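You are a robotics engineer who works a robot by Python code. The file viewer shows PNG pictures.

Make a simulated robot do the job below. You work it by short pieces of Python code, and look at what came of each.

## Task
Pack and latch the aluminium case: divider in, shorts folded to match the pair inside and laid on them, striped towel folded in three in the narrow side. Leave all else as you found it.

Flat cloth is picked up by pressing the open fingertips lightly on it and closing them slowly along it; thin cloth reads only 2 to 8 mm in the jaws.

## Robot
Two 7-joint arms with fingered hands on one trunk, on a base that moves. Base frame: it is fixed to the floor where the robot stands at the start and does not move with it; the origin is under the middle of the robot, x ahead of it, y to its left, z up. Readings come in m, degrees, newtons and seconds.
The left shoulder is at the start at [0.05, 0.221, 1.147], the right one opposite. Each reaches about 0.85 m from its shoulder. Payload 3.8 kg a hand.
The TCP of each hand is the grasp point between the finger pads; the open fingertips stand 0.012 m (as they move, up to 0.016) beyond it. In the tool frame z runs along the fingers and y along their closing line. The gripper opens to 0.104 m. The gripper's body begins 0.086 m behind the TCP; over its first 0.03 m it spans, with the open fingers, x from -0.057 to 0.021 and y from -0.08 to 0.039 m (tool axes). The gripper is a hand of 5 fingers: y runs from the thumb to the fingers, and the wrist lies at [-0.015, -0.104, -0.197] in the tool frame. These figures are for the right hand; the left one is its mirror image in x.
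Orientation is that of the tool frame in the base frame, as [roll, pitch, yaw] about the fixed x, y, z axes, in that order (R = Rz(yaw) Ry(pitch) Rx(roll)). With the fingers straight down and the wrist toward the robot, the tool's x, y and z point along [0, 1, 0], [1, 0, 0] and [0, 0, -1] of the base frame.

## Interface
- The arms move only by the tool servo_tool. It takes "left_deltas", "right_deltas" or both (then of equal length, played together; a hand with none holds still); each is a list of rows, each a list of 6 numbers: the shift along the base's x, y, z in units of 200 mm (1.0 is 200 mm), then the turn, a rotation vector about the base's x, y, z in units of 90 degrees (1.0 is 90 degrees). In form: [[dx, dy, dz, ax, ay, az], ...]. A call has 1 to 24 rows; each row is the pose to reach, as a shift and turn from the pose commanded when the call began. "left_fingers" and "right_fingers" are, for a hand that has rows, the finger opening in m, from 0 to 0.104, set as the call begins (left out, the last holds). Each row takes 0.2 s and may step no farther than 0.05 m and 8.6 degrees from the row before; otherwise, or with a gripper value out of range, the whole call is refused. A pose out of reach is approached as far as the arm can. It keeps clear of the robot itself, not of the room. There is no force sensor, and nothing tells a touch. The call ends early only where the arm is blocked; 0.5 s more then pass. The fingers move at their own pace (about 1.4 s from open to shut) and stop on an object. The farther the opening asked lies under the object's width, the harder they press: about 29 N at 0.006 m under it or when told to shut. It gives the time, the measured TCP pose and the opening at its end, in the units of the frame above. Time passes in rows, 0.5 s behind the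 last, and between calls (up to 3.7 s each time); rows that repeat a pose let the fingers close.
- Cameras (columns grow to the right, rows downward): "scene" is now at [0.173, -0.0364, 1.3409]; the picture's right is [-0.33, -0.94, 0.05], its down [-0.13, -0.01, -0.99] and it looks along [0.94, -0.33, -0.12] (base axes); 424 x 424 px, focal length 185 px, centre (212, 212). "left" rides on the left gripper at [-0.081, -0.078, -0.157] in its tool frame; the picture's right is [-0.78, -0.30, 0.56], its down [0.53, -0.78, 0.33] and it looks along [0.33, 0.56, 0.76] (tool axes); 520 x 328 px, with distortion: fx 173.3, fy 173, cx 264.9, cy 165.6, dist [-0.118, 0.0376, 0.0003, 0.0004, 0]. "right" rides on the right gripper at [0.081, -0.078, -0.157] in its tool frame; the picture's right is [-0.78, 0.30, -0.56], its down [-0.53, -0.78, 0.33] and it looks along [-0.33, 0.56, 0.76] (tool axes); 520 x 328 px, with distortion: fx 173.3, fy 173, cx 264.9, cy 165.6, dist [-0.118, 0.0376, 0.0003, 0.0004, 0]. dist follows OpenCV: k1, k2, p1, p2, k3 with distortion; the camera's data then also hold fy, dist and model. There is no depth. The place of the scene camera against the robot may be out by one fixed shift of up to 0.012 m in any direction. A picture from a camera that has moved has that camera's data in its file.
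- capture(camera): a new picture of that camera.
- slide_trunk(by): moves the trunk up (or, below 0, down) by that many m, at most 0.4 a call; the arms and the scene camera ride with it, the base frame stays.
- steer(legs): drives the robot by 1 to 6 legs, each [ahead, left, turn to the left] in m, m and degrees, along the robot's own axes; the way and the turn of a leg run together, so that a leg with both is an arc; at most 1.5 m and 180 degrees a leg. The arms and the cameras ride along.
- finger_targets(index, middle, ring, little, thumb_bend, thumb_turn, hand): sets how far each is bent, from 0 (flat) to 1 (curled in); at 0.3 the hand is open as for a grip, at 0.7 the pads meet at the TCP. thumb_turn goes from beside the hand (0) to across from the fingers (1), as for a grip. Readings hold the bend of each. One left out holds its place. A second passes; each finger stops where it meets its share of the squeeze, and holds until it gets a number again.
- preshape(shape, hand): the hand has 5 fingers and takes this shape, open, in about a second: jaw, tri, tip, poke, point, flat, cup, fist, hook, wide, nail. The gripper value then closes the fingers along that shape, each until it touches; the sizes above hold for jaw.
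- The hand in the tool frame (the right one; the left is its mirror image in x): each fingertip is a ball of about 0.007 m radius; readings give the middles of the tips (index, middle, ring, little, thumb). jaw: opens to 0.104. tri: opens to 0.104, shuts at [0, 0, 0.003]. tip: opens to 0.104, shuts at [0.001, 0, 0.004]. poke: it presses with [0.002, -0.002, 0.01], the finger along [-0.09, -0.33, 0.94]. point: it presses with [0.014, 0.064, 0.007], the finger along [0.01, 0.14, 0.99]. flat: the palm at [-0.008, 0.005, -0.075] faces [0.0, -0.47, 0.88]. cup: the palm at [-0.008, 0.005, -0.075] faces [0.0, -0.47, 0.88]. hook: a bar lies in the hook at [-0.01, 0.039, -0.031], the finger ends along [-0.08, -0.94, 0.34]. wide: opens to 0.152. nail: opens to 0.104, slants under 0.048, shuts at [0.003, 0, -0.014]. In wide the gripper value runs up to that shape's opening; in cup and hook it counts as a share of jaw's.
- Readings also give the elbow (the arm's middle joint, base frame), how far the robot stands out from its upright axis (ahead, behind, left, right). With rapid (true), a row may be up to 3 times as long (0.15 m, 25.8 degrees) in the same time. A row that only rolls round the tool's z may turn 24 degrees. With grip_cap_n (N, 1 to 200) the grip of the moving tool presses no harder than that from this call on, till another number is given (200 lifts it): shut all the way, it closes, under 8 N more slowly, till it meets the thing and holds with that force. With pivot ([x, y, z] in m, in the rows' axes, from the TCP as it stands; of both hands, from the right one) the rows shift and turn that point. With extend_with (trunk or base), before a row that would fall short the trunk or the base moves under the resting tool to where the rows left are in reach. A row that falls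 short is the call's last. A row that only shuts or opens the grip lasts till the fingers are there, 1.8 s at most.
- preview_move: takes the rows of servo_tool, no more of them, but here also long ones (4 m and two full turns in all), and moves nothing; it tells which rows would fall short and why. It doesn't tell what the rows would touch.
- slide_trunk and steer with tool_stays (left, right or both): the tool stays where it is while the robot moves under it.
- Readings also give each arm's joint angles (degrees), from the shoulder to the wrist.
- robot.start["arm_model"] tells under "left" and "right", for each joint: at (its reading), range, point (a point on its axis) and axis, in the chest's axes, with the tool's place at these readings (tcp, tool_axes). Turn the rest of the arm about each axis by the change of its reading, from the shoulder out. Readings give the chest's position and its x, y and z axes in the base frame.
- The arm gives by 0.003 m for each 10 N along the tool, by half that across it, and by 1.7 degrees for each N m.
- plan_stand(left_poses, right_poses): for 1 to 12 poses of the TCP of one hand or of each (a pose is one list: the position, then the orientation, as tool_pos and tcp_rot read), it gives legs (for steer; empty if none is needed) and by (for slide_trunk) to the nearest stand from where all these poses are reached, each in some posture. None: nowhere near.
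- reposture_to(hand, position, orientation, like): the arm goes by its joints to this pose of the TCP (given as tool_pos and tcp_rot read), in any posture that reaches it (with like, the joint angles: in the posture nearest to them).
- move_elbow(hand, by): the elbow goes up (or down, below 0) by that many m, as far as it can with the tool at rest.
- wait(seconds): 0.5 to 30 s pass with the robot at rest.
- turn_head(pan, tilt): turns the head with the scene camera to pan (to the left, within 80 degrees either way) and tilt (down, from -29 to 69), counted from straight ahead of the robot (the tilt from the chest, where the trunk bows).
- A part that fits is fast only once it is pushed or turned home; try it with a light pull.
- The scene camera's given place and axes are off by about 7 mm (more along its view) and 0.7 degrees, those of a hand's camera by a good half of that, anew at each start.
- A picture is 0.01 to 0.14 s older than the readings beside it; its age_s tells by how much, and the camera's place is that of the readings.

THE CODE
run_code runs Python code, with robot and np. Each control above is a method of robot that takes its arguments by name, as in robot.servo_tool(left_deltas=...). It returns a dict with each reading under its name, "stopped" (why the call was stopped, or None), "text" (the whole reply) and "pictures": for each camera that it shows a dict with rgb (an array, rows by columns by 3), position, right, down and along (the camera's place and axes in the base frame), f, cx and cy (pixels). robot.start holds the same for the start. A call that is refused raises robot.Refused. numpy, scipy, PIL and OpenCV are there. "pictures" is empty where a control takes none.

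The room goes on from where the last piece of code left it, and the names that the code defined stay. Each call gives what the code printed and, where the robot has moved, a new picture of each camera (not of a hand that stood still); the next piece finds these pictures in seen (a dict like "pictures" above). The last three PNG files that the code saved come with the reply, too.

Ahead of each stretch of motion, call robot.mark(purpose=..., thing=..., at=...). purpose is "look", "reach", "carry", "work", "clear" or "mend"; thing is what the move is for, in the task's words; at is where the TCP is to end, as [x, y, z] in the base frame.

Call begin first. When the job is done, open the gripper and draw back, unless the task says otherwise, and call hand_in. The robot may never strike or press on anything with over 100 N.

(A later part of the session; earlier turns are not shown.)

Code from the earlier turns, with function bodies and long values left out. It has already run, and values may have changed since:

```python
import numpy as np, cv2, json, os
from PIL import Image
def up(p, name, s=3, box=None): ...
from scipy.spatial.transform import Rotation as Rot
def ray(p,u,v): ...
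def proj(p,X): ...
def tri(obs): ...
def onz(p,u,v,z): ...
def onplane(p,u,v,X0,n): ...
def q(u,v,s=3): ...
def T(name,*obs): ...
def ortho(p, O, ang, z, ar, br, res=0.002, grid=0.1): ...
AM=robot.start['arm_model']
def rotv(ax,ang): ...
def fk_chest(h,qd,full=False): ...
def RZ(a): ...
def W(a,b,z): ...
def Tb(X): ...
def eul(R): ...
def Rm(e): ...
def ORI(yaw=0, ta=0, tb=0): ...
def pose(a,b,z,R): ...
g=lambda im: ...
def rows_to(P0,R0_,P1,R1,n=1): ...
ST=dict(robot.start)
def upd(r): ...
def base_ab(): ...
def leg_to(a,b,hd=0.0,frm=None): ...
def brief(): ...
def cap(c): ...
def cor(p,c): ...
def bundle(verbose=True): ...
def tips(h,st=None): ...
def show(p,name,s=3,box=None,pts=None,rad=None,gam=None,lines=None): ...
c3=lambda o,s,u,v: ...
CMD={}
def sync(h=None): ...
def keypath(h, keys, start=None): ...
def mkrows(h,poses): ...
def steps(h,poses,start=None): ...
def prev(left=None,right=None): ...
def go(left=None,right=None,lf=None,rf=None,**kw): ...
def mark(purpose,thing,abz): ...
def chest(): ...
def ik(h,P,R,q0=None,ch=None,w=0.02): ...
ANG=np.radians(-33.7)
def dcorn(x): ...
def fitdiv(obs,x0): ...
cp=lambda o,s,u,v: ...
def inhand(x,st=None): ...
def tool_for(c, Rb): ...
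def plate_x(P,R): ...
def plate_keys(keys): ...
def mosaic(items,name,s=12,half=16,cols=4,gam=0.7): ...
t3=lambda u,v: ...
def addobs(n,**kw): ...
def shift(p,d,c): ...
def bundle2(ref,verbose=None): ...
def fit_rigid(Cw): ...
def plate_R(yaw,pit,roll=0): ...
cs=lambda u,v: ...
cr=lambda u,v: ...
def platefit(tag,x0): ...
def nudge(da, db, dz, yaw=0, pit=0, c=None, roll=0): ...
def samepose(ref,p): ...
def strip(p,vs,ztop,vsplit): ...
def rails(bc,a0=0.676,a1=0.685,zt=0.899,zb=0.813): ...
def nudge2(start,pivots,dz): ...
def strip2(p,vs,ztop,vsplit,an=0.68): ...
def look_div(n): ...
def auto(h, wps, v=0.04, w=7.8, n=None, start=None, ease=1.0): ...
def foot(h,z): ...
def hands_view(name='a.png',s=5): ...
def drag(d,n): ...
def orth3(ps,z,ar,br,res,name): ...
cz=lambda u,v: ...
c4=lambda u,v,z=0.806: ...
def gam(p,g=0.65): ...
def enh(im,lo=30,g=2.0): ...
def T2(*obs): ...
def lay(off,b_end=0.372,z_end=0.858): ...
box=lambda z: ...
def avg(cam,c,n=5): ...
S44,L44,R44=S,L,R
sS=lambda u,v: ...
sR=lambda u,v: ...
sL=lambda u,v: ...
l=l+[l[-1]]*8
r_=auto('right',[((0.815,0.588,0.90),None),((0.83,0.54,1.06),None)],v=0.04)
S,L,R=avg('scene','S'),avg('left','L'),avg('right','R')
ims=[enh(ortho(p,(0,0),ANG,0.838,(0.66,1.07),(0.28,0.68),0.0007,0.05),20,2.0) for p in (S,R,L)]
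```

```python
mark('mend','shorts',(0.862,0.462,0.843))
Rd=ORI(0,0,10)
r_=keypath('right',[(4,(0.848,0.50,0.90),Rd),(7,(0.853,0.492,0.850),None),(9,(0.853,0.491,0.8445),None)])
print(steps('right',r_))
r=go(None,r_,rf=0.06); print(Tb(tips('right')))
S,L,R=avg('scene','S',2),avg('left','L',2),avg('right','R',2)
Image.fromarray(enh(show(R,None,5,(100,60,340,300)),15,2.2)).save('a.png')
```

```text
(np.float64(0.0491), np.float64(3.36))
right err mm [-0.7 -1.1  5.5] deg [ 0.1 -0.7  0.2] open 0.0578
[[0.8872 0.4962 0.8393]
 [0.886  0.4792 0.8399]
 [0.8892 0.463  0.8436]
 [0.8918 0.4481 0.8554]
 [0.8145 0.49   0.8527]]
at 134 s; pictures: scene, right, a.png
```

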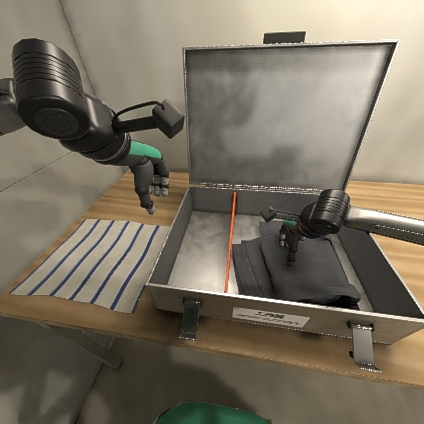

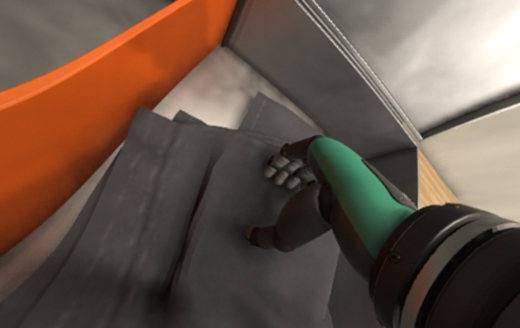

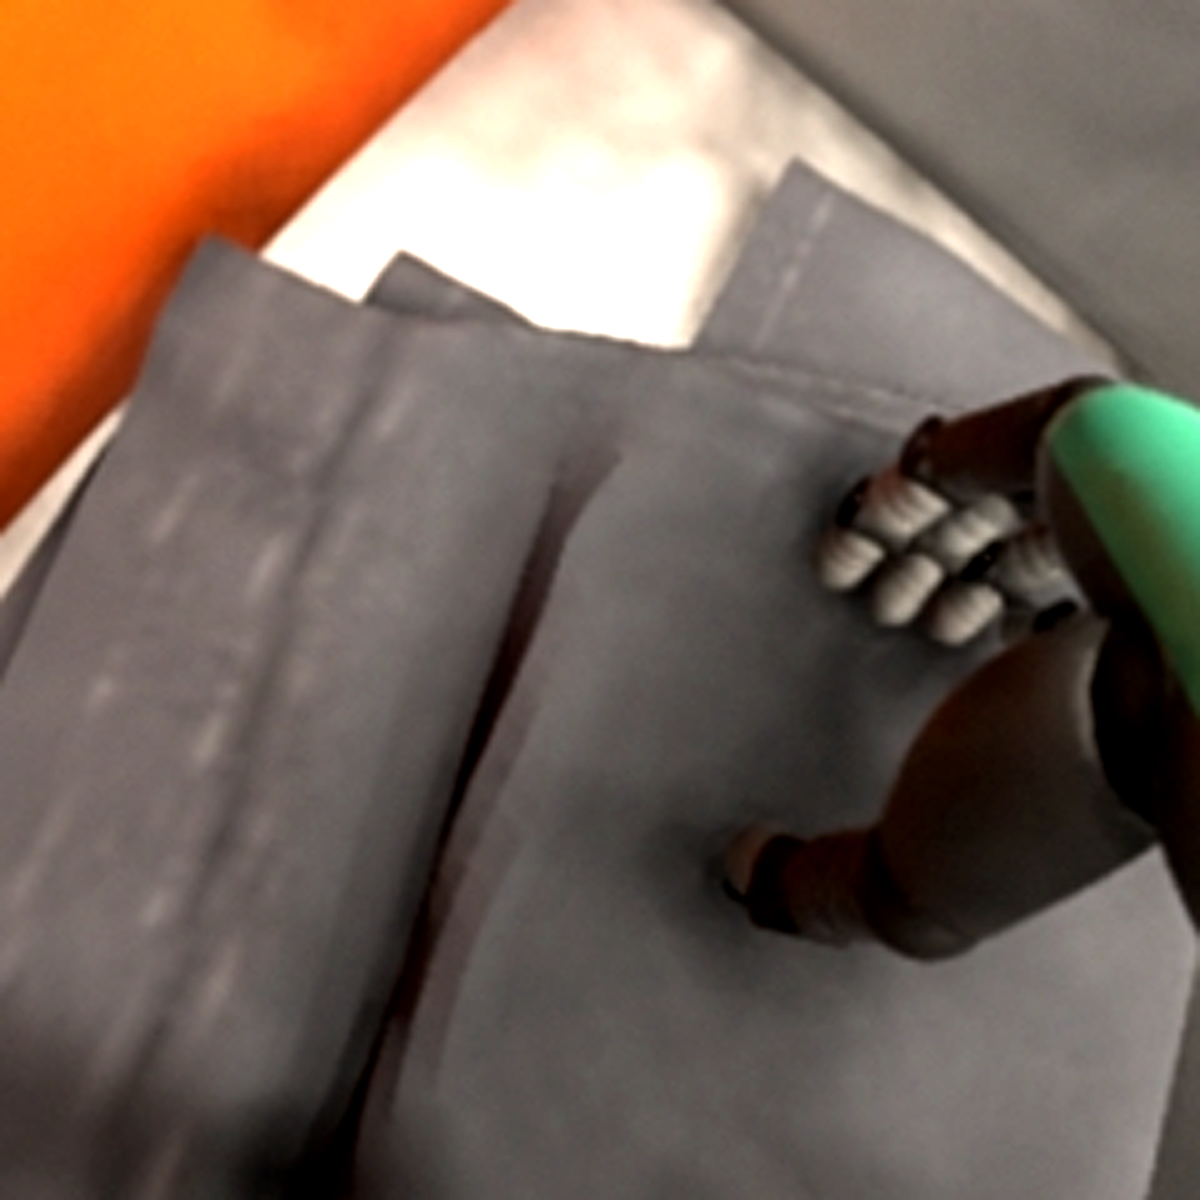

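```python
brief(); print('cmd',np.round(Tb(CMD['right'][0]),4))
mark('mend','shorts',(0.856,0.462,0.848))
r_=keypath('right',[(1,(0.853,0.490,0.8478),None),(6,(0.856,0.462,0.8478),None)])
r=go(None,r_); print(Tb(tips('right')))
S,L,R=avg('scene','S',3),avg('left','L',3),avg('right','R',3)
ims=[enh(ortho(p,(0,0),ANG,0.838,(0.66,1.07),(0.28,0.68),0.0007,0.05),15,2.0) for p in (S,R,L)]
Image.fromarray(np.hstack(ims)).save('b.png')
Image.fromarray(enh(show(R,None,4,(40,60,340,328)),15,2.2)).save('a.png')
```

```text
t 133.9 stopped None base [0.328 0.627 0.2  ] chest [0.3409 0.628  1.1528] trunk [-0.224, 0.232]
left [0.7843 0.7987 1.0606] y [ 1.     0.002 -0.003] z [-0.003  0.002 -1.   ] open 0.0427 q [108.5, 63.4, -79.3, 129.0, 72.8, -87.1, 64.7] elb [0.53 1.1  1.18]
right [0.8523 0.4899 0.85  ] y [ 0.987  0.004 -0.162] z [-0.162  0.001 -0.987] open 0.0578 q [92.1, 48.7, -96.9, 107.9, -123.2, 67.8, -112.5] elb [0.6  0.21 1.12]
cmd [0.853  0.491  0.8445]
right err mm [0.7 0.1 4.5] deg [ 0.3 -0.5  0.3] open 0.06
[[0.8928 0.4684 0.8426]
 [0.8932 0.4515 0.8414]
 [0.8937 0.4352 0.8457]
 [0.8952 0.4201 0.8568]
 [0.8186 0.4617 0.8545]]
at 136 s; pictures: scene, right, b.png, a.png
```

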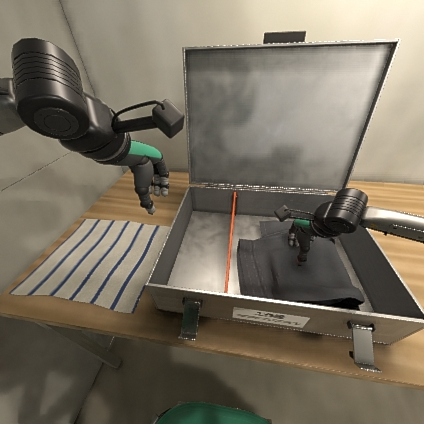

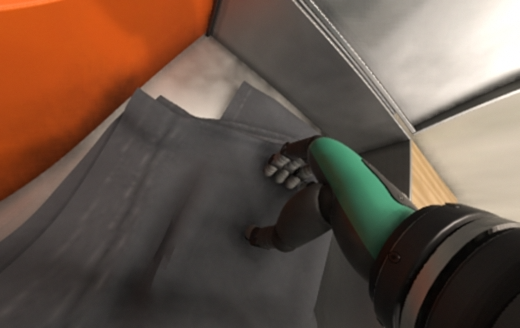

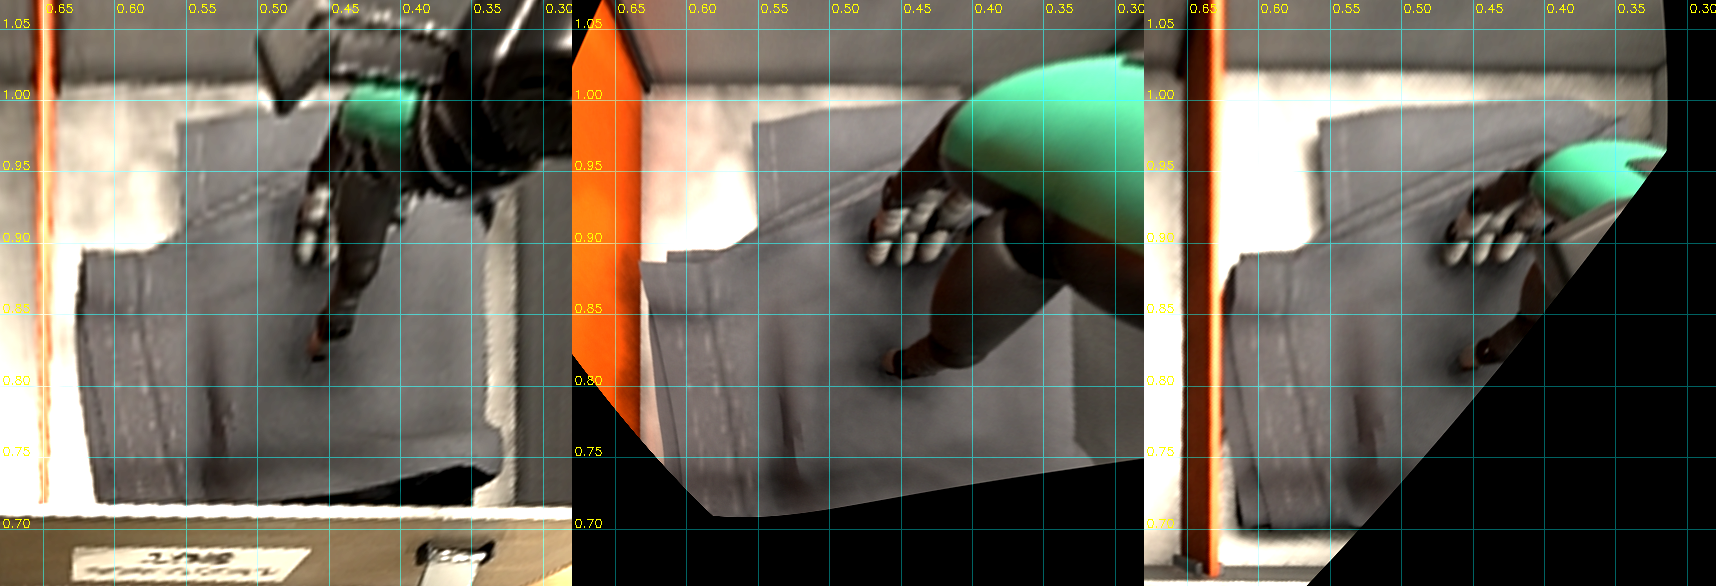

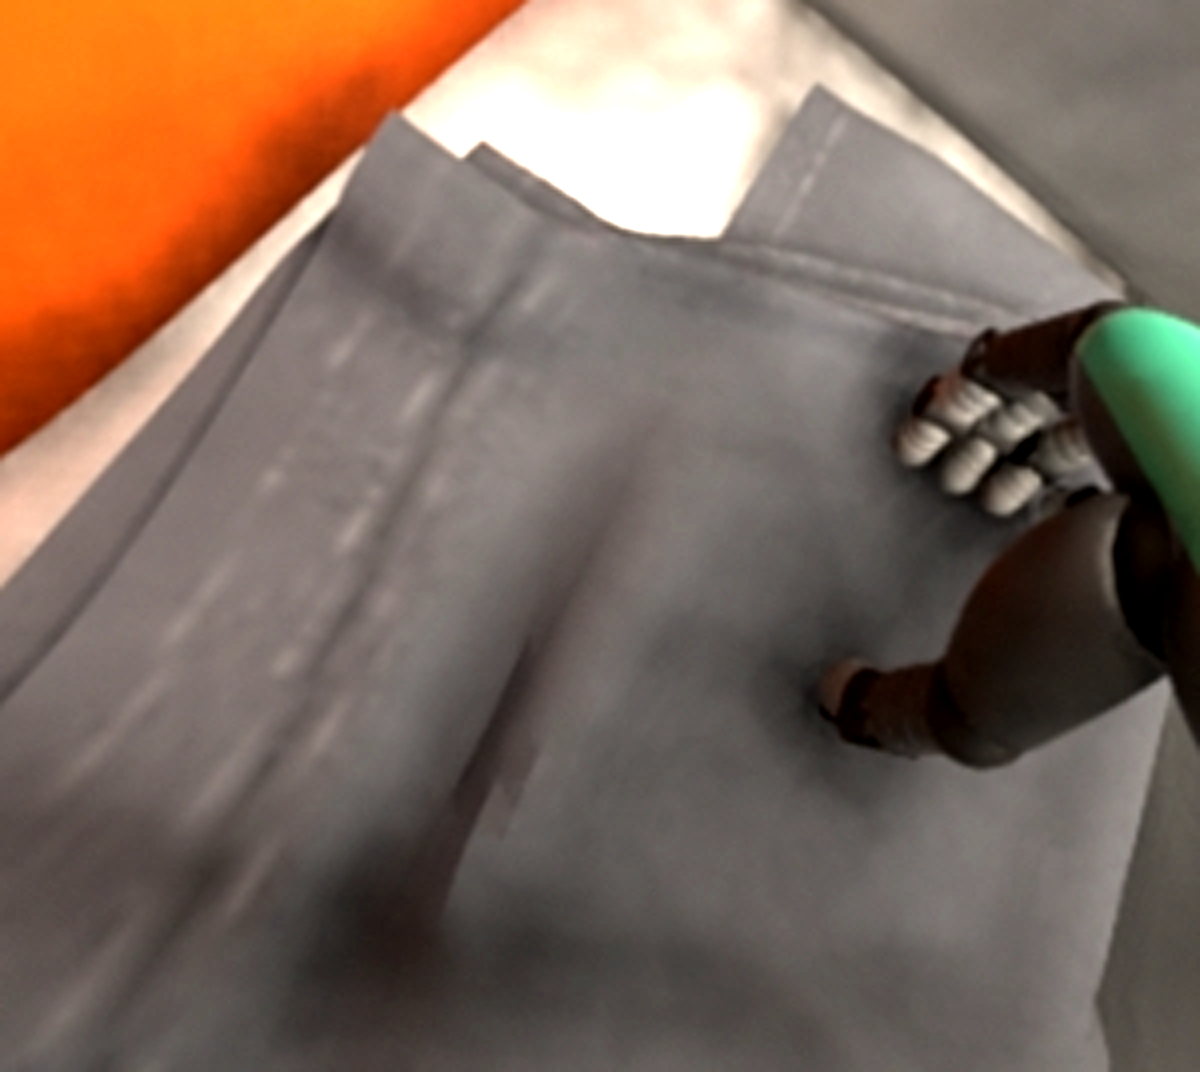

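```python
S46,L46,R46=S,L,R
print([ (k,ST[k]) for k in ST if 'stand' in k or 'out' in k])
print(np.array(AM['left']['range']).tolist()); print(np.array(AM['right']['range']).tolist())
wall=[W(0.3,1.29,0.803),W(1.37,1.29,0.803),W(1.37,1.29,1.3)]
tw=[W(0.654,0.868,0.805),W(0.658,1.223,0.805),W(0.957,1.215,0.805),W(0.953,0.865,0.805),W(0.654,0.868,0.805)]
show(S,'s.png',6,(0,90,200,424),gam=0.8,lines=[tw,wall])
ims=[ortho(p,(0,0),ANG,0.805,(0.58,1.04),(0.78,1.32),0.0007,0.05) for p in (S,L)]
Image.fromarray(np.hstack(ims)).save('b.png')
show(L,'a.png',3,gam=0.8,lines=[tw,wall])
```

```text
[('stands out', [0.598, 0.387, 0.536, 0.504]), ("left joints allow a turn about the tool's z of", [210.0, -130.0]), ("right joints allow a turn about the tool's z of", [160.0, -30.0])]
[[-66.0, 170.0], [-23.0, 147.0], [-147.0, 147.0], [2.0, 144.0], [-164.0, 164.0], [-115.0, 115.0], [-172.0, 172.0]]
[[-66.0, 170.0], [-23.0, 147.0], [-147.0, 147.0], [2.0, 144.0], [-164.0, 164.0], [-115.0, 115.0], [-172.0, 172.0]]
at 136 s; pictures: b.png, a.png
```

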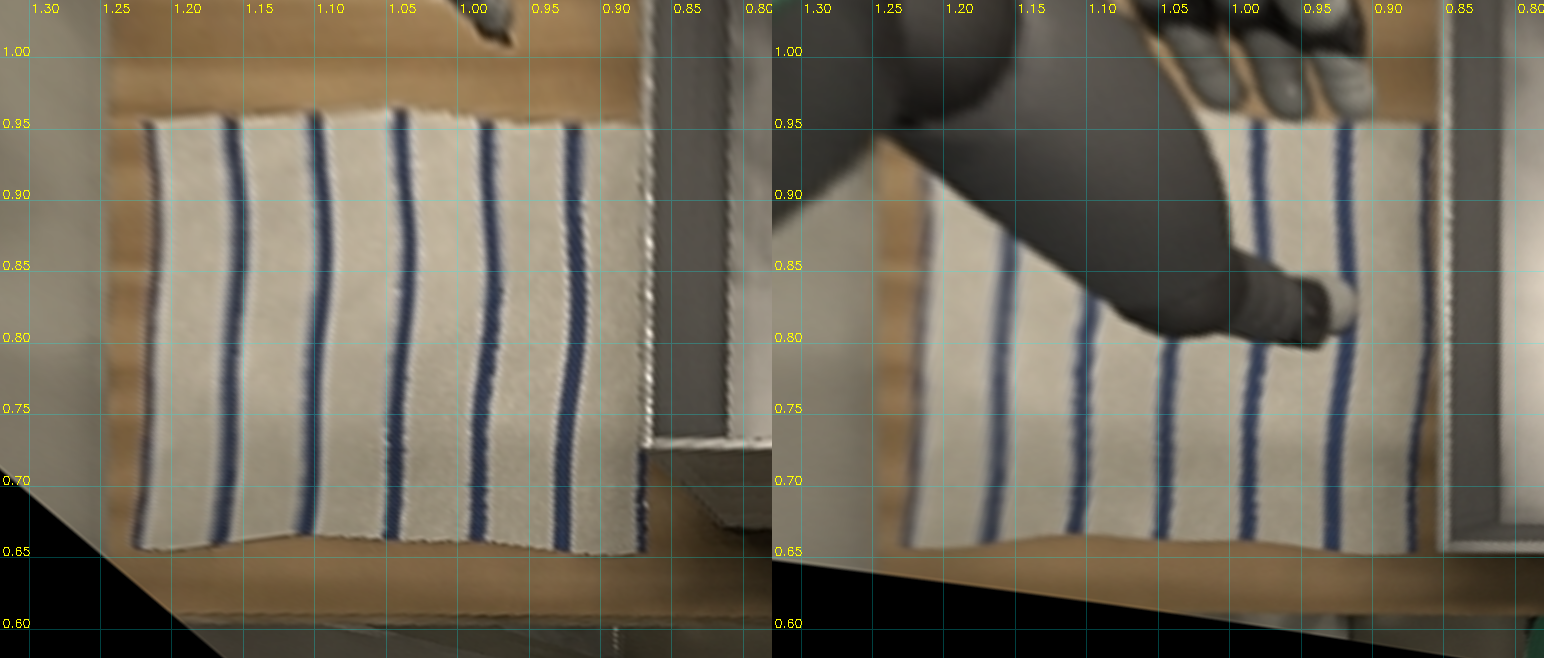

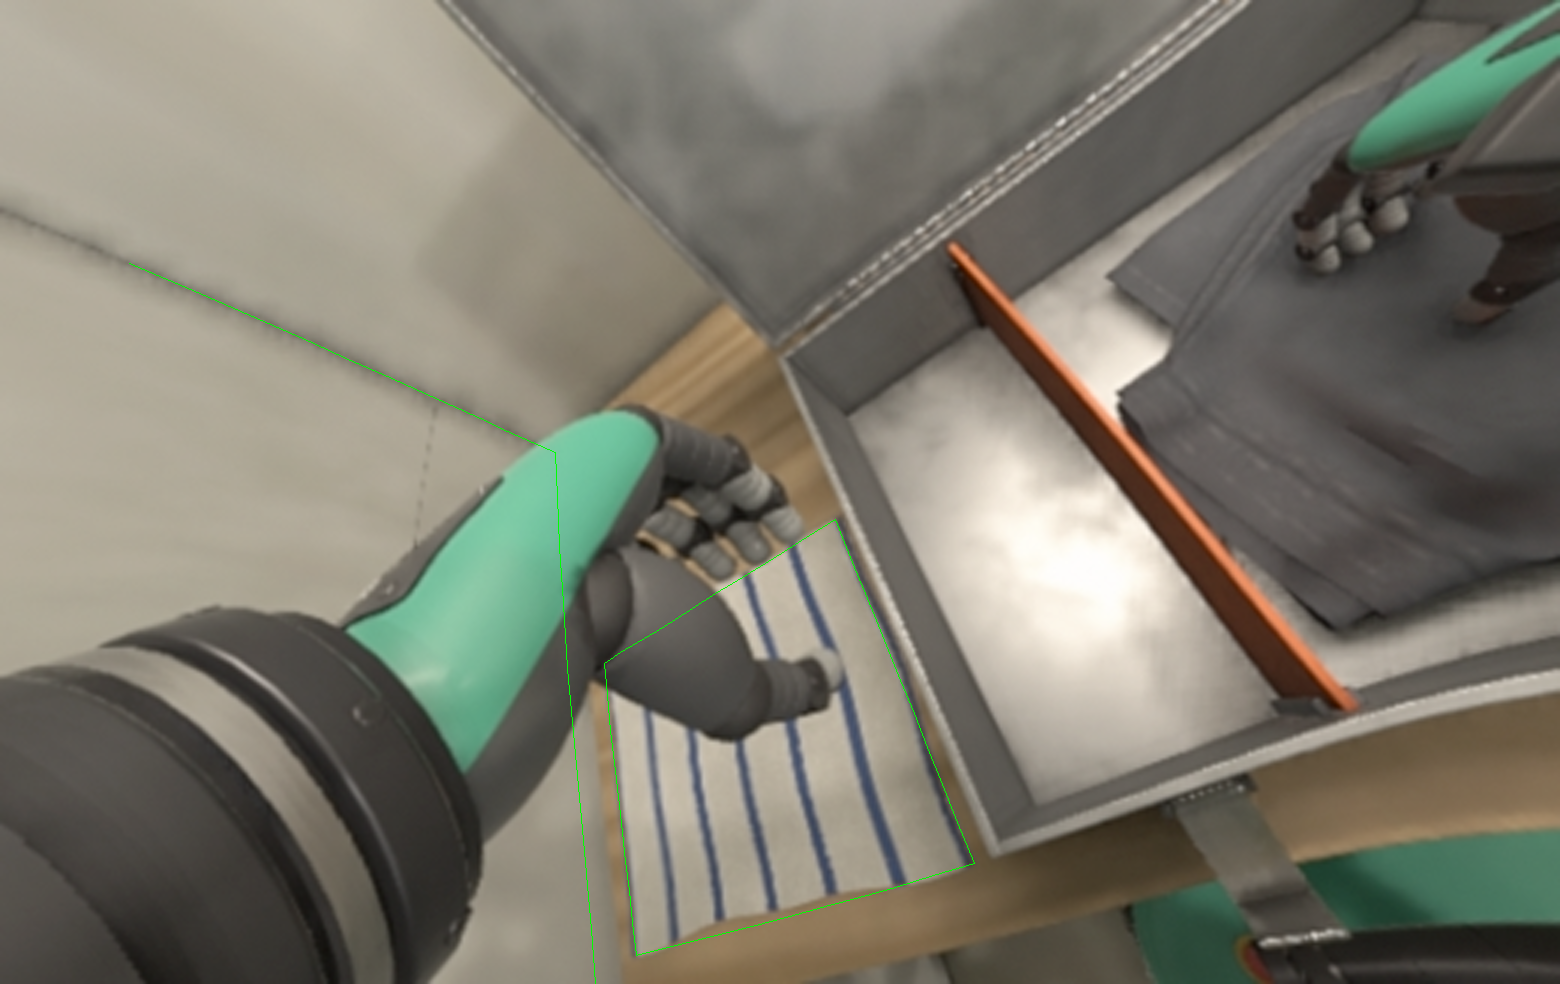

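```python
def vch(a,b,hd,dz=0):
    cp_,cR=chest(); a0,b0,h0=base_ab(); Rz=RZ(np.radians(hd-h0))
    return W(a,b,0)+Rz@(cp_-W(a0,b0,0))+[0,0,dz], Rz@cR
def follow(h,poses,ch,q0=None):
    out=[]
    for p,R_ in poses:
        q0,e,pts=ik(h,W(*p),R_,q0,ch); out.append((q0,e,pts))
    return out
def interp(keys,n=4):
    o=[]
    for (p0,R0_),(p1,R1_) in zip(keys,keys[1:]):
        rv=Rot.from_matrix(R1_@R0_.T).as_rotvec()
        for t in np.arange(1,n+1)/n: o.append((np.array(p0)*(1-t)+np.array(p1)*t,Rot.from_rotvec(rv*t).as_matrix()@R0_))
    return o
def test(a,b,hd,dz=0):
    ch=vch(a,b,hd,dz); a0,b0,h0=base_ab(); print('--- stand',a,b,hd,dz)
    for h,aa in(('left',0.688),('right',0.928)):
        P=Tb(CMD[h][0]); d=RZ(np.radians(hd-h0))@(P-[a0,b0,0]); st=(d+[a,b,dz],RZ(np.radians(hd-h0))@CMD[h][1])
        keys=[st,((aa,1.17,1.0),ORI(80)),((aa,1.20,0.814),ORI(90)),((aa,1.11,0.91),ORI(90,10)),((aa,1.0,0.83),ORI(90,25)),((aa,1.09,0.814),ORI(90)),((aa,0.885,0.85),ORI(90))]
        o=follow(h,interp(keys),ch)
        for i in (3,7,11,15,19,23): print(h[0],np.round(o[i][0]).astype(int).tolist(),round(o[i][1],1),'elb',np.round(o[i][2][3],2),'sw %.2f'%np.linalg.norm(o[i][2][1]-o[i][2][5]))
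for c in ((0.40,0.71,55),(0.39,0.76,50),(0.40,0.76,60)): test(*c)
```

```text
--- stand 0.4 0.71 55 0
l [105, 22, -89, 98, 60, -99, 97] 0.0 elb [0.34 1.16 1.18] sw 0.45
l [89, 18, -100, 86, 46, -87, 110] 0.0 elb [0.36 1.15 1.09] sw 0.50
l [96, 11, -98, 101, 47, -109, 121] 0.0 elb [0.39 1.14 1.13] sw 0.44
l [96, -16, -119, 94, 53, -115, 147] 0.0 elb [0.49 1.04 1.12] sw 0.47
l [98, 8, -112, 96, 58, -90, 129] 0.0 elb [0.4  1.13 1.14] sw 0.46
l [95, -16, -105, 99, 66, -109, 149] 0.0 elb [0.49 1.04 1.12] sw 0.45
r [100, 38, -84, 70, -96, 60, -172] 0.0 elb [0.88 0.74 1.16] sw 0.54
r [96, 29, -113, 63, -90, 29, -172] 28.5 elb [0.86 0.78 1.13] sw 0.56
r [112, 54, -119, 93, -90, 25, -172] 11.9 elb [0.9  0.66 1.18] sw 0.47
r [114, 73, -140, 105, -123, -8, -153] 0.0 elb [0.89 0.56 1.15] sw 0.43
r [106, 48, -124, 86, -90, 25, -172] 13.2 elb [0.9  0.69 1.16] sw 0.49
r [-14, 124, -13, 121, -90, 5, -172] 19.7 elb [0.86 0.56 1.28] sw 0.36
--- stand 0.39 0.76 50 0
l [105, 24, -89, 105, 62, -105, 106] 0.0 elb [0.36 1.21 1.18] sw 0.43
l [89, 20, -101, 94, 47, -93, 119] 0.0 elb [0.37 1.21 1.09] sw 0.47
l [96, 10, -98, 105, 51, -115, 129] 0.0 elb [0.42 1.18 1.13] sw 0.43
l [100, -22, -121, 92, 65, -115, 155] 0.0 elb [0.52 1.06 1.14] sw 0.47
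l [103, 5, -117, 100, 65, -91, 140] 0.0 elb [0.44 1.17 1.16] sw 0.44
l [99, -22, -106, 96, 75, -107, 157] 0.0 elb [0.52 1.06 1.14] sw 0.46
r [105, 40, -92, 76, -90, 57, -172] 1.4 elb [0.87 0.74 1.17] sw 0.53
r [99, 30, -116, 69, -90, 27, -172] 28.8 elb [0.86 0.78 1.14] sw 0.55
r [116, 54, -124, 97, -90, 23, -172] 17.6 elb [0.88 0.66 1.19] sw 0.46
r [113, 74, -138, 104, -152, -10, -128] 0.0 elb [0.87 0.56 1.15] sw 0.43
r [116, 42, -147, 88, -164, -5, -92] 37.5 elb [0.88 0.71 1.19] sw 0.49
r [137, 89, -147, 123, -111, 40, -172] 44.4 elb [0.84 0.5  1.14] sw 0.35
--- stand 0.4 0.76 60 0
l [105, 13, -89, 98, 61, -101, 101] 0.0 elb [0.35 1.18 1.18] sw 0.45
l [90, 8, -103, 86, 48, -90, 114] 0.0 elb [0.36 1.17 1.1 ] sw 0.49
l [97, 0, -99, 99, 50, -111, 125] 0.0 elb [0.4  1.16 1.13] sw 0.45
l [94, -23, -117, 93, 52, -115, 147] 13.8 elb [0.48 1.07 1.12] sw 0.47
l [95, -2, -110, 94, 57, -95, 131] 0.0 elb [0.41 1.15 1.12] sw 0.47
l [85, -23, -101, 96, 58, -115, 147] 10.0 elb [0.48 1.06 1.08] sw 0.46
r [101, 58, -86, 89, -97, 61, -166] 0.0 elb [0.91 0.74 1.16] sw 0.48
r [101, 46, -118, 78, -90, 27, -172] 15.0 elb [0.89 0.79 1.14] sw 0.52
r [134, 68, -143, 106, -90, 22, -172] 9.8 elb [0.9  0.67 1.2 ] sw 0.42
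r [-9, 103, -24, 113, -115, -16, -162] 0.0 elb [0.89 0.59 1.19] sw 0.39
r [-45, 147, 3, 97, -123, -11, -114] 0.0 elb [0.86 0.8  1.27] sw 0.46
r [-5, 135, -38, 122, -130, -18, -132] 0.0 elb [0.84 0.64 1.33] sw 0.35
at 136 s; pictures: none, as the robot has not moved
```

```python
RG=np.array(AM['left']['range'])
def test2(a,b,hd,yl,yr,verbose=False,dz=0):
    ch=vch(a,b,hd,dz); a0,b0,h0=base_ab(); res=[]
    for h,aa,yw in(('left',0.688,yl),('right',0.928,yr)):
        P=Tb(CMD[h][0]); d=RZ(np.radians(hd-h0))@(P-[a0,b0,0]); st=(d+[a,b,dz],RZ(np.radians(hd-h0))@CMD[h][1])
        keys=[st,((aa,1.17,1.0),ORI(yw)),((aa,1.20,0.814),ORI(yw)),((aa,1.11,0.91),ORI(yw,8)),((aa,1.01,0.835),ORI(yw,20)),((aa,1.085,0.814),ORI(yw)),((aa,0.885,0.85),ORI(yw))]
        o=follow(h,interp(keys,2),ch)
        Q=np.array([x[0] for x in o]); mg=np.minimum(Q-RG[:,0],RG[:,1]-Q).min(0)
        res.append((h[0],round(max(x[1] for x in o),1),int(mg.min()),int(mg.argmin())+1,int(np.abs(Q[:,5]).min()),round(max(x[2][3][1] for x in o),2),round(max(np.linalg.norm(x[2][1]-x[2][5]) for x in o),3)))
        if verbose:
            for i in (1,3,5,7,9,11): print(h[0],np.round(o[i][0]).astype(int).tolist(),round(o[i][1],1),'elb',np.round(o[i][2][3],2),'sw %.2f'%np.linalg.norm(o[i][2][1]-o[i][2][5]))
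    return res
for c in ((0.40,0.71,55),(0.39,0.72,45),(0.38,0.74,50),(0.36,0.74,55),(0.40,0.74,40),(0.38,0.70,60)):
    for yl,yr in ((75,55),(60,45)):
        print(c,yl,yr,[tuple(float(v) if not isinstance(v,str) else v for v in r) for r in test2(*c,yl,yr)])
```

```text
(0.4, 0.71, 55) 75 55 [('l', 0.0, 1.0, 6.0, 78.0, 1.17, 0.477), ('r', 0.0, 4.0, 5.0, 32.0, 0.79, 0.566)]
(0.4, 0.71, 55) 60 45 [('l', 0.0, 7.0, 6.0, 69.0, 1.17, 0.464), ('r', 0.0, 2.0, 5.0, 41.0, 0.8, 0.567)]
(0.39, 0.72, 45) 75 55 [('l', 0.0, 0.0, 6.0, 82.0, 1.21, 0.443), ('r', 0.0, 13.0, 5.0, 31.0, 0.8, 0.601)]
(0.39, 0.72, 45) 60 45 [('l', 0.0, 1.0, 6.0, 73.0, 1.21, 0.429), ('r', 0.0, 8.0, 5.0, 39.0, 0.8, 0.601)]
(0.38, 0.74, 50) 75 55 [('l', 0.0, 0.0, 6.0, 82.0, 1.21, 0.462), ('r', 0.0, 10.0, 5.0, 28.0, 0.79, 0.57)]
(0.38, 0.74, 50) 60 45 [('l', 0.0, 3.0, 6.0, 73.0, 1.21, 0.448), ('r', 0.0, 6.0, 5.0, 37.0, 0.8, 0.57)]
(0.36, 0.74, 55) 75 55 [('l', 0.0, 3.0, 6.0, 80.0, 1.2, 0.498), ('r', 0.0, 10.0, 5.0, 24.0, 0.79, 0.562)]
(0.36, 0.74, 55) 60 45 [('l', 0.0, 9.0, 6.0, 71.0, 1.2, 0.483), ('r', 0.0, 6.0, 5.0, 33.0, 0.8, 0.561)]
(0.4, 0.74, 40) 75 55 [('l', 0.0, 0.0, 6.0, 86.0, 1.24, 0.407), ('r', 0.0, 14.0, 5.0, 32.0, 0.8, 0.598)]
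(0.4, 0.74, 40) 60 45 [('l', 0.0, 0.0, 6.0, 76.0, 1.24, 0.393), ('r', 0.0, 9.0, 5.0, 39.0, 0.8, 0.599)]
(0.38, 0.7, 60) 75 55 [('l', 0.0, 6.0, 6.0, 75.0, 1.15, 0.517), ('r', 0.0, 4.0, 5.0, 29.0, 0.79, 0.565)]
(0.38, 0.7, 60) 60 45 [('l', 0.0, 12.0, 6.0, 66.0, 1.15, 0.504), ('r', 0.0, 3.0, 5.0, 38.0, 0.8, 0.566)]
at 136 s; pictures: none, as the robot has not moved
```

```python
mark('reach','striped towel',(0.925,1.195,0.85))
r_=auto('right',[((0.858,0.461,0.89),None),((0.895,0.43,1.01),ORI(-2))],v=0.04)
l=auto('left',[((0.828,0.665,1.02),ORI(13))],n=len(r_))
rr=prev(l,r_)
r=go(l,r_,lf=0.034,rf=0.034); brief()
S,L,R=avg('scene','S',3),avg('left','L',3),avg('right','R',3); S47,L47,R47=S,L,R
ims=[enh(ortho(p,(0,0),ANG,0.838,(0.66,1.07),(0.28,0.68),0.0007,0.05),15,2.0) for p in (S,R,L)]
Image.fromarray(np.hstack(ims)).save('b.png')
print(leg_to(0.375,0.71,57))
```

```text
left steps (np.float64(0.0294), np.float64(2.6))
right steps (np.float64(0.0346), np.float64(3.79))
every row is in reach
left err mm [-0.2 -1.2  1.5] deg [-0.  -0.3  0.1] open 0.0324
right err mm [ 0.9 -2.7  1.3] deg [ 0.2 -0.   0. ] open 0.0332
t 137.8 stopped None base [0.328 0.627 0.2  ] chest [0.3428 0.6262 1.1525] trunk [-0.224, 0.232]
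left [0.8278 0.6638 1.0215] y [0.974 0.227 0.005] z [ 0.005 -0.001 -1.   ] open 0.0324 q [105.8, 30.6, -85.6, 111.7, 61.9, -96.8, 90.5] elb [0.64 0.97 1.18]
right [0.8959 0.4273 1.0113] y [ 0.999 -0.035  0.   ] z [ 0.     0.003 -1.   ] open 0.0332 q [104.0, 57.3, -86.7, 108.3, -114.5, 74.9, -123.9] elb [0.57 0.18 1.17]
[0.0839401091875789, 0.05271316462266398, 56.8]
at 138 s; pictures: scene, right, left, b.png
```

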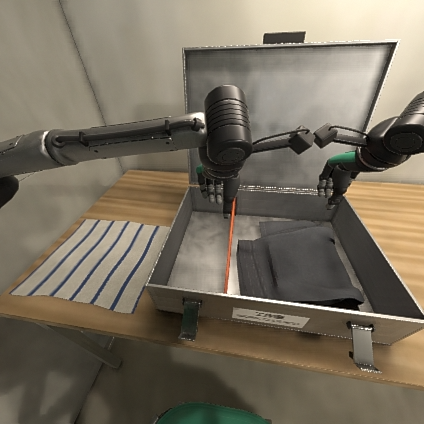

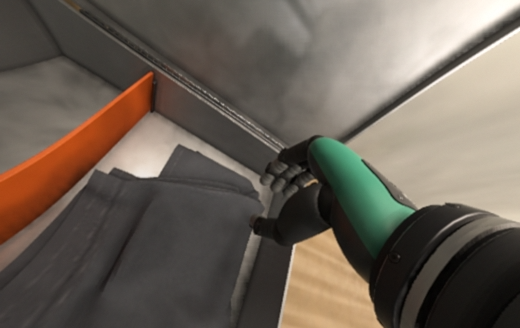

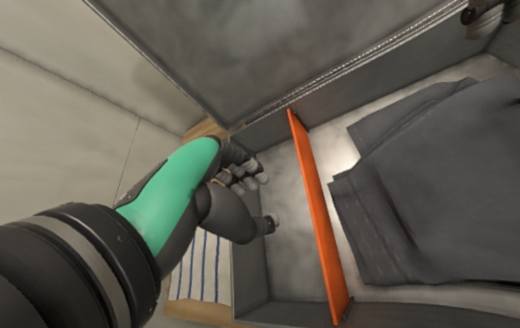

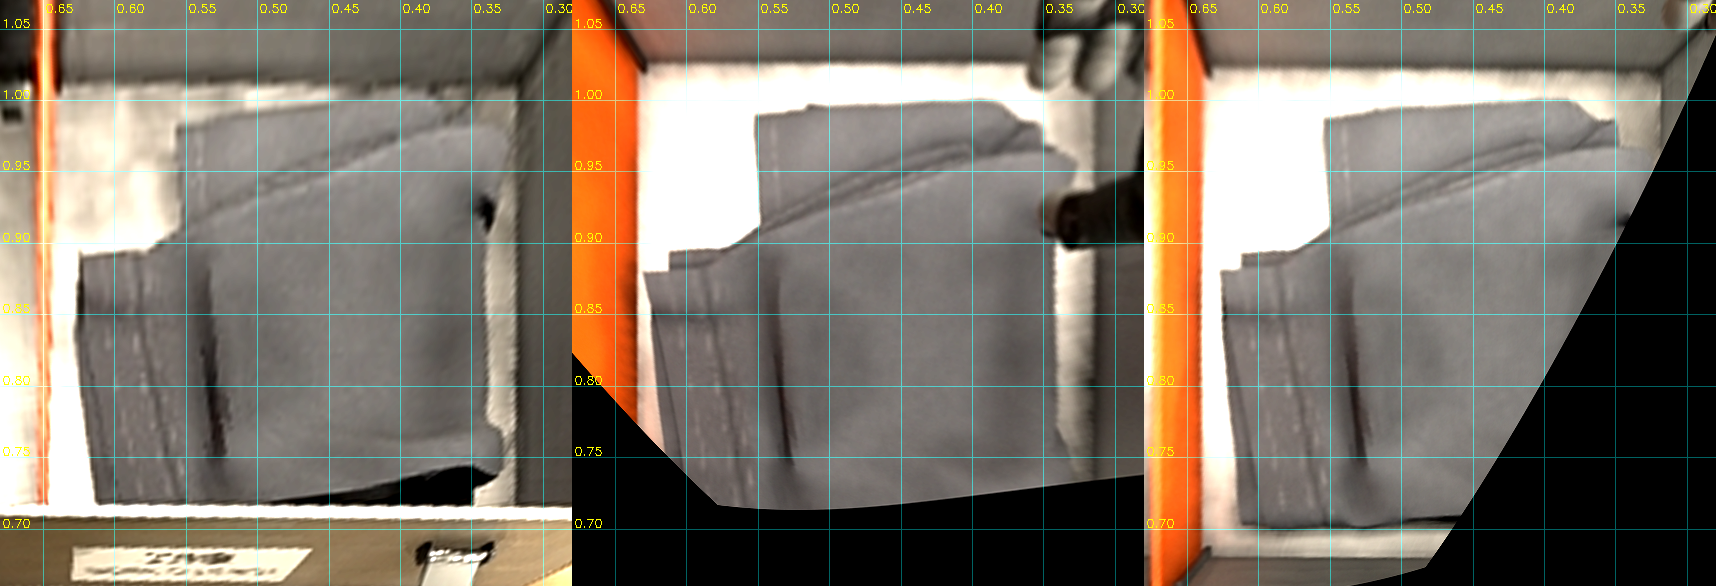

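```python
upd(robot.steer(legs=[leg_to(0.375,0.71,57)])); sync(); brief(); print(ST['stands out'])
S,L,R=cor(cap('scene'),'S'),cor(cap('left'),'L'),cor(cap('right'),'R'); S48,L48,R48=S,L,R
ims=[ortho(p,(0,0),ANG,0.805,(0.58,1.04),(0.78,1.32),0.0009,0.05) for p in (S,L,R)]
Image.fromarray(np.hstack(ims)).save('b.png')
show(S,'s.png',3,gam=0.8,lines=[tw,wall,box(0.923)])
```

```text
t 140.9 stopped None base [ 0.379  0.712 56.3  ] chest [0.3866 0.7212 1.1531] trunk [-0.225, 0.231]
left [0.6275 1.1424 1.0213] y [0.357 0.934 0.003] z [ 0.003  0.003 -1.   ] open 0.0324 q [105.8, 30.7, -85.7, 111.7, 61.9, -96.8, 90.5] elb [0.27 1.16 1.18]
right [0.8612 1.0667 1.0105] y [ 0.588  0.809 -0.   ] z [-0.003  0.002 -1.   ] open 0.0332 q [103.9, 57.4, -86.7, 108.5, -114.6, 74.9, -123.8] elb [0.88 0.65 1.17]
[0.623, 0.364, 0.401, 0.519]
at 141 s; pictures: scene, right, left, b.png, s.png
```

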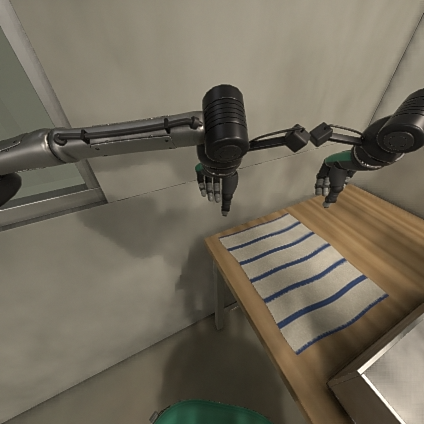

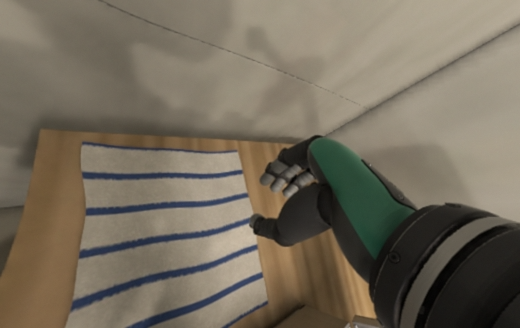

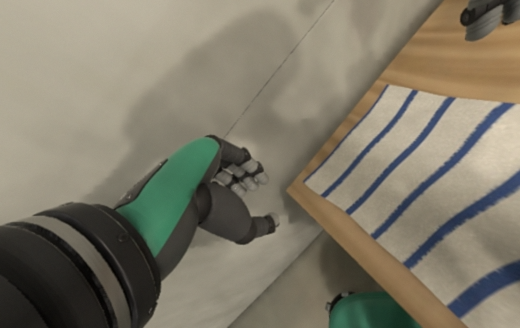

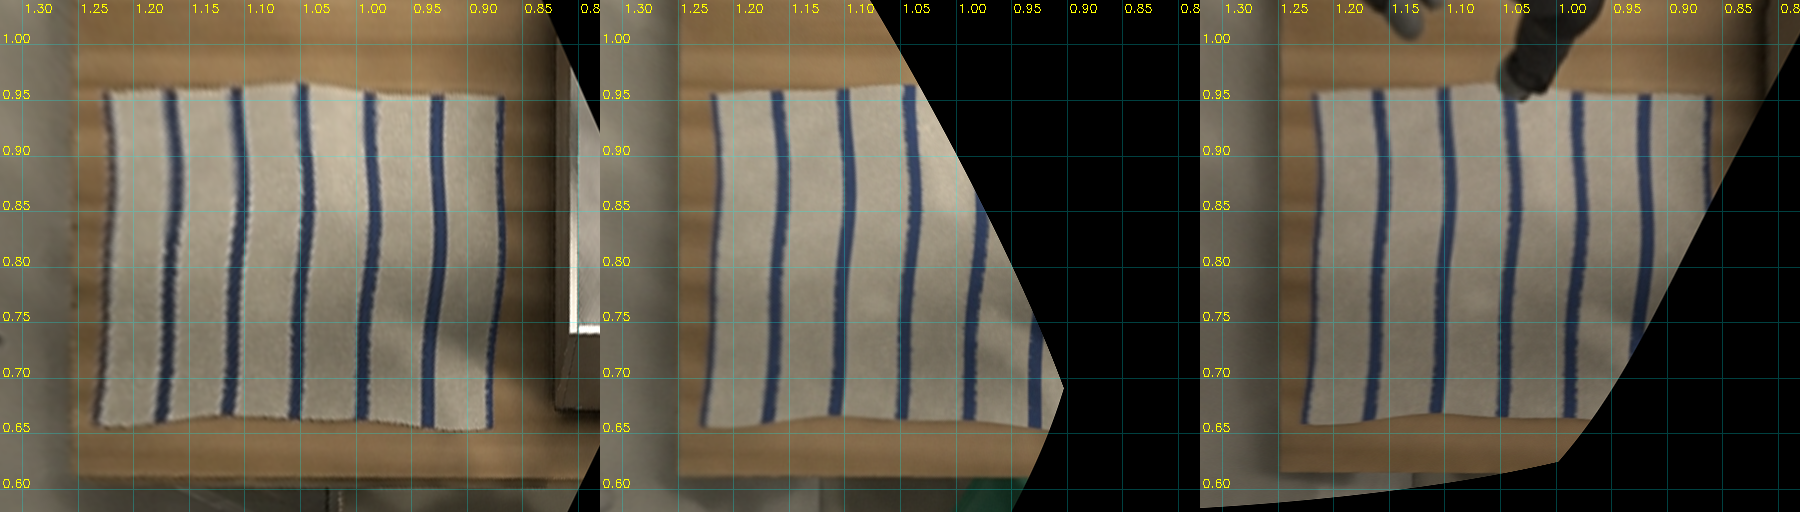

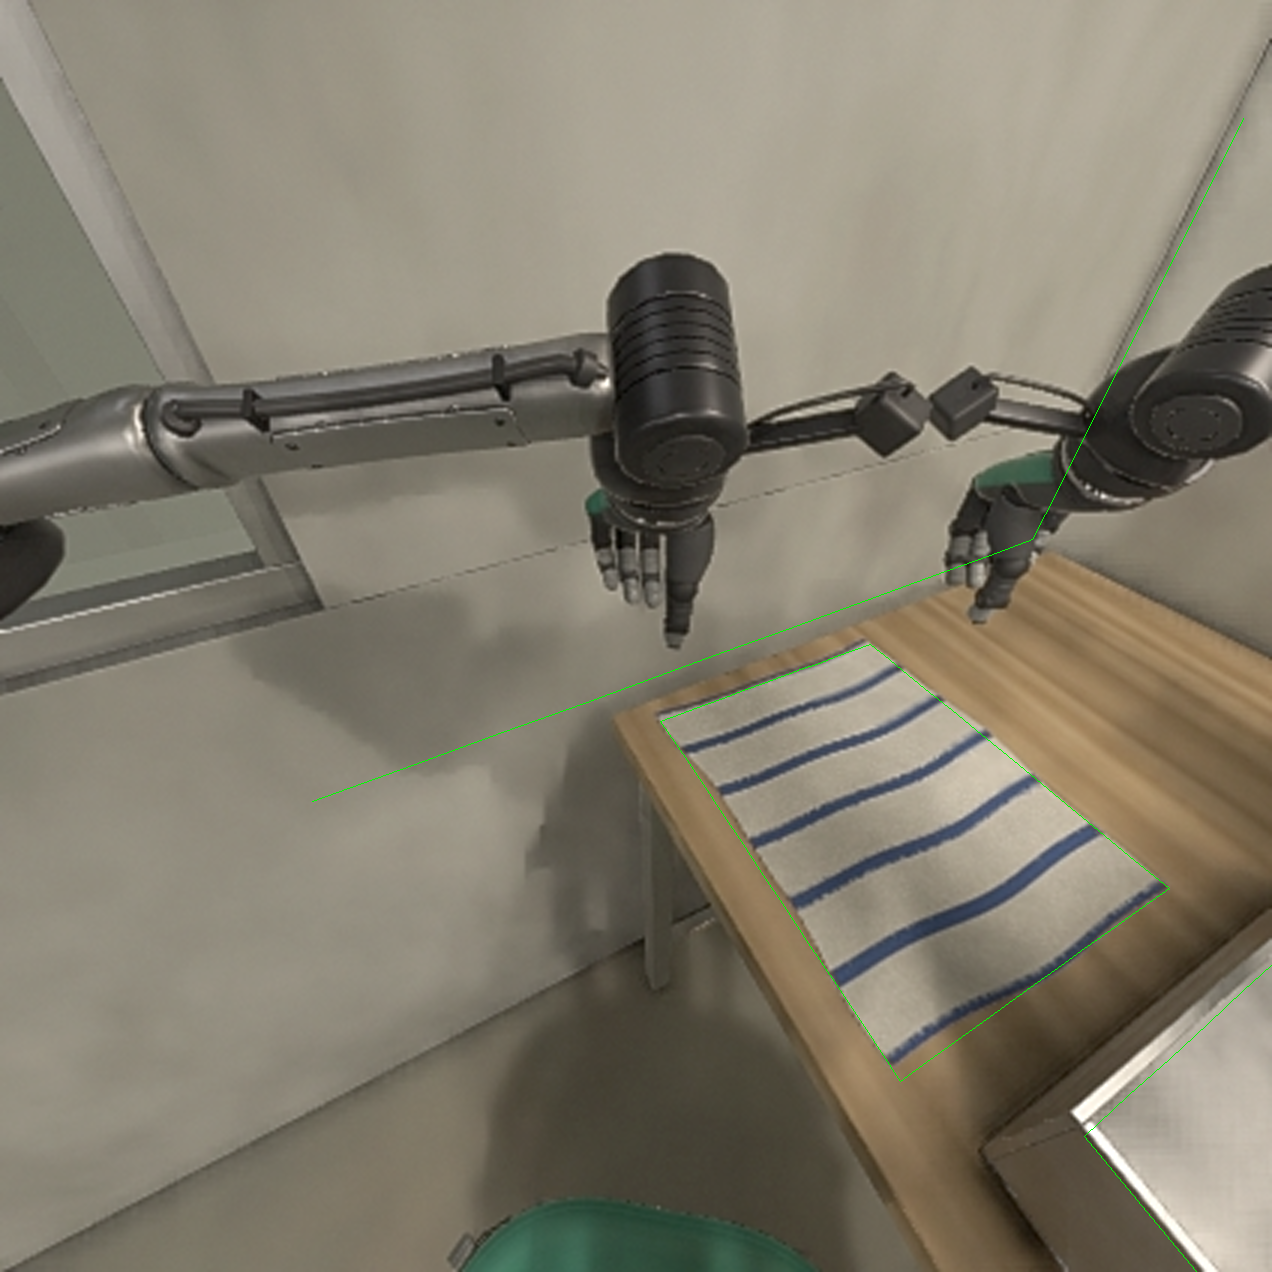

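```python
def ORT(yaw,tilt=0,ta=0): return RZ(ANG)@rotv([1,0,0],np.radians(ta))@RZ(-ANG)@RZ(np.radians(yaw))@ORI(0,0,tilt)
l=auto('left',[((0.675,1.187,0.90),ORT(70,2)),((0.688,1.197,0.828),ORT(70,2))],v=0.036)
r_=auto('right',[((0.915,1.178,0.90),ORT(55,2)),((0.925,1.193,0.828),ORT(55,2))],v=0.036)
n=max(len(l),len(r_))
l=auto('left',[((0.675,1.187,0.90),ORT(70,2)),((0.688,1.197,0.828),ORT(70,2))],n=n)
rr=prev(l,r_)
if 'every row is in reach' in rr['text']:
    r=go(l,r_); brief(); print(Tb(tips('left')),Tb(tips('right')))
    S,L,R=cor(cap('scene'),'S'),cor(cap('left'),'L'),cor(cap('right'),'R')
    Image.fromarray(np.hstack([show(L,None,5,(190,120,360,280),pts=foot('left',0.804),gam=0.7),show(R,None,5,(170,120,340,280),pts=foot('right',0.804),gam=0.7)])).save('a.png')
```

```text
left steps (np.float64(0.0303), np.float64(0.75))
right steps (np.float64(0.0349), np.float64(0.64))
every row is in reach
left err mm [-0.6  0.2  0.1] deg [-0.2  0.1 -0.3] open 0.0324
right err mm [-0.6 -2.   1.7] deg [-0.1 -0.  -0.1] open 0.0332
t 143.3 stopped None base [ 0.379  0.712 56.2  ] chest [0.3863 0.7213 1.1534] trunk [-0.225, 0.231]
left [0.6874 1.1972 0.8281] y [ 0.347  0.937 -0.038] z [-0.013 -0.036 -0.999] open 0.0324 q [88.7, 19.9, -97.7, 86.5, 46.2, -75.9, 89.5] elb [0.32 1.15 1.1 ]
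right [0.9244 1.191  0.8297] y [ 0.575  0.818 -0.037] z [-0.02  -0.031 -0.999] open 0.0332 q [87.1, 29.8, -91.7, 60.4, -118.2, 51.1, -137.2] elb [0.84 0.78 1.09]
[[0.7014 1.2178 0.8238]
 [0.6854 1.2237 0.8228]
 [0.6695 1.2296 0.8271]
 [0.6575 1.2377 0.8393]
 [0.6787 1.1738 0.8259]] [[0.9332 1.214  0.8248]
 [0.9467 1.2047 0.8247]
 [0.961  1.1958 0.8281]
 [0.9755 1.1885 0.8413]
 [0.9092 1.1703 0.8278]]
at 143 s; pictures: scene, right, left, a.png
```

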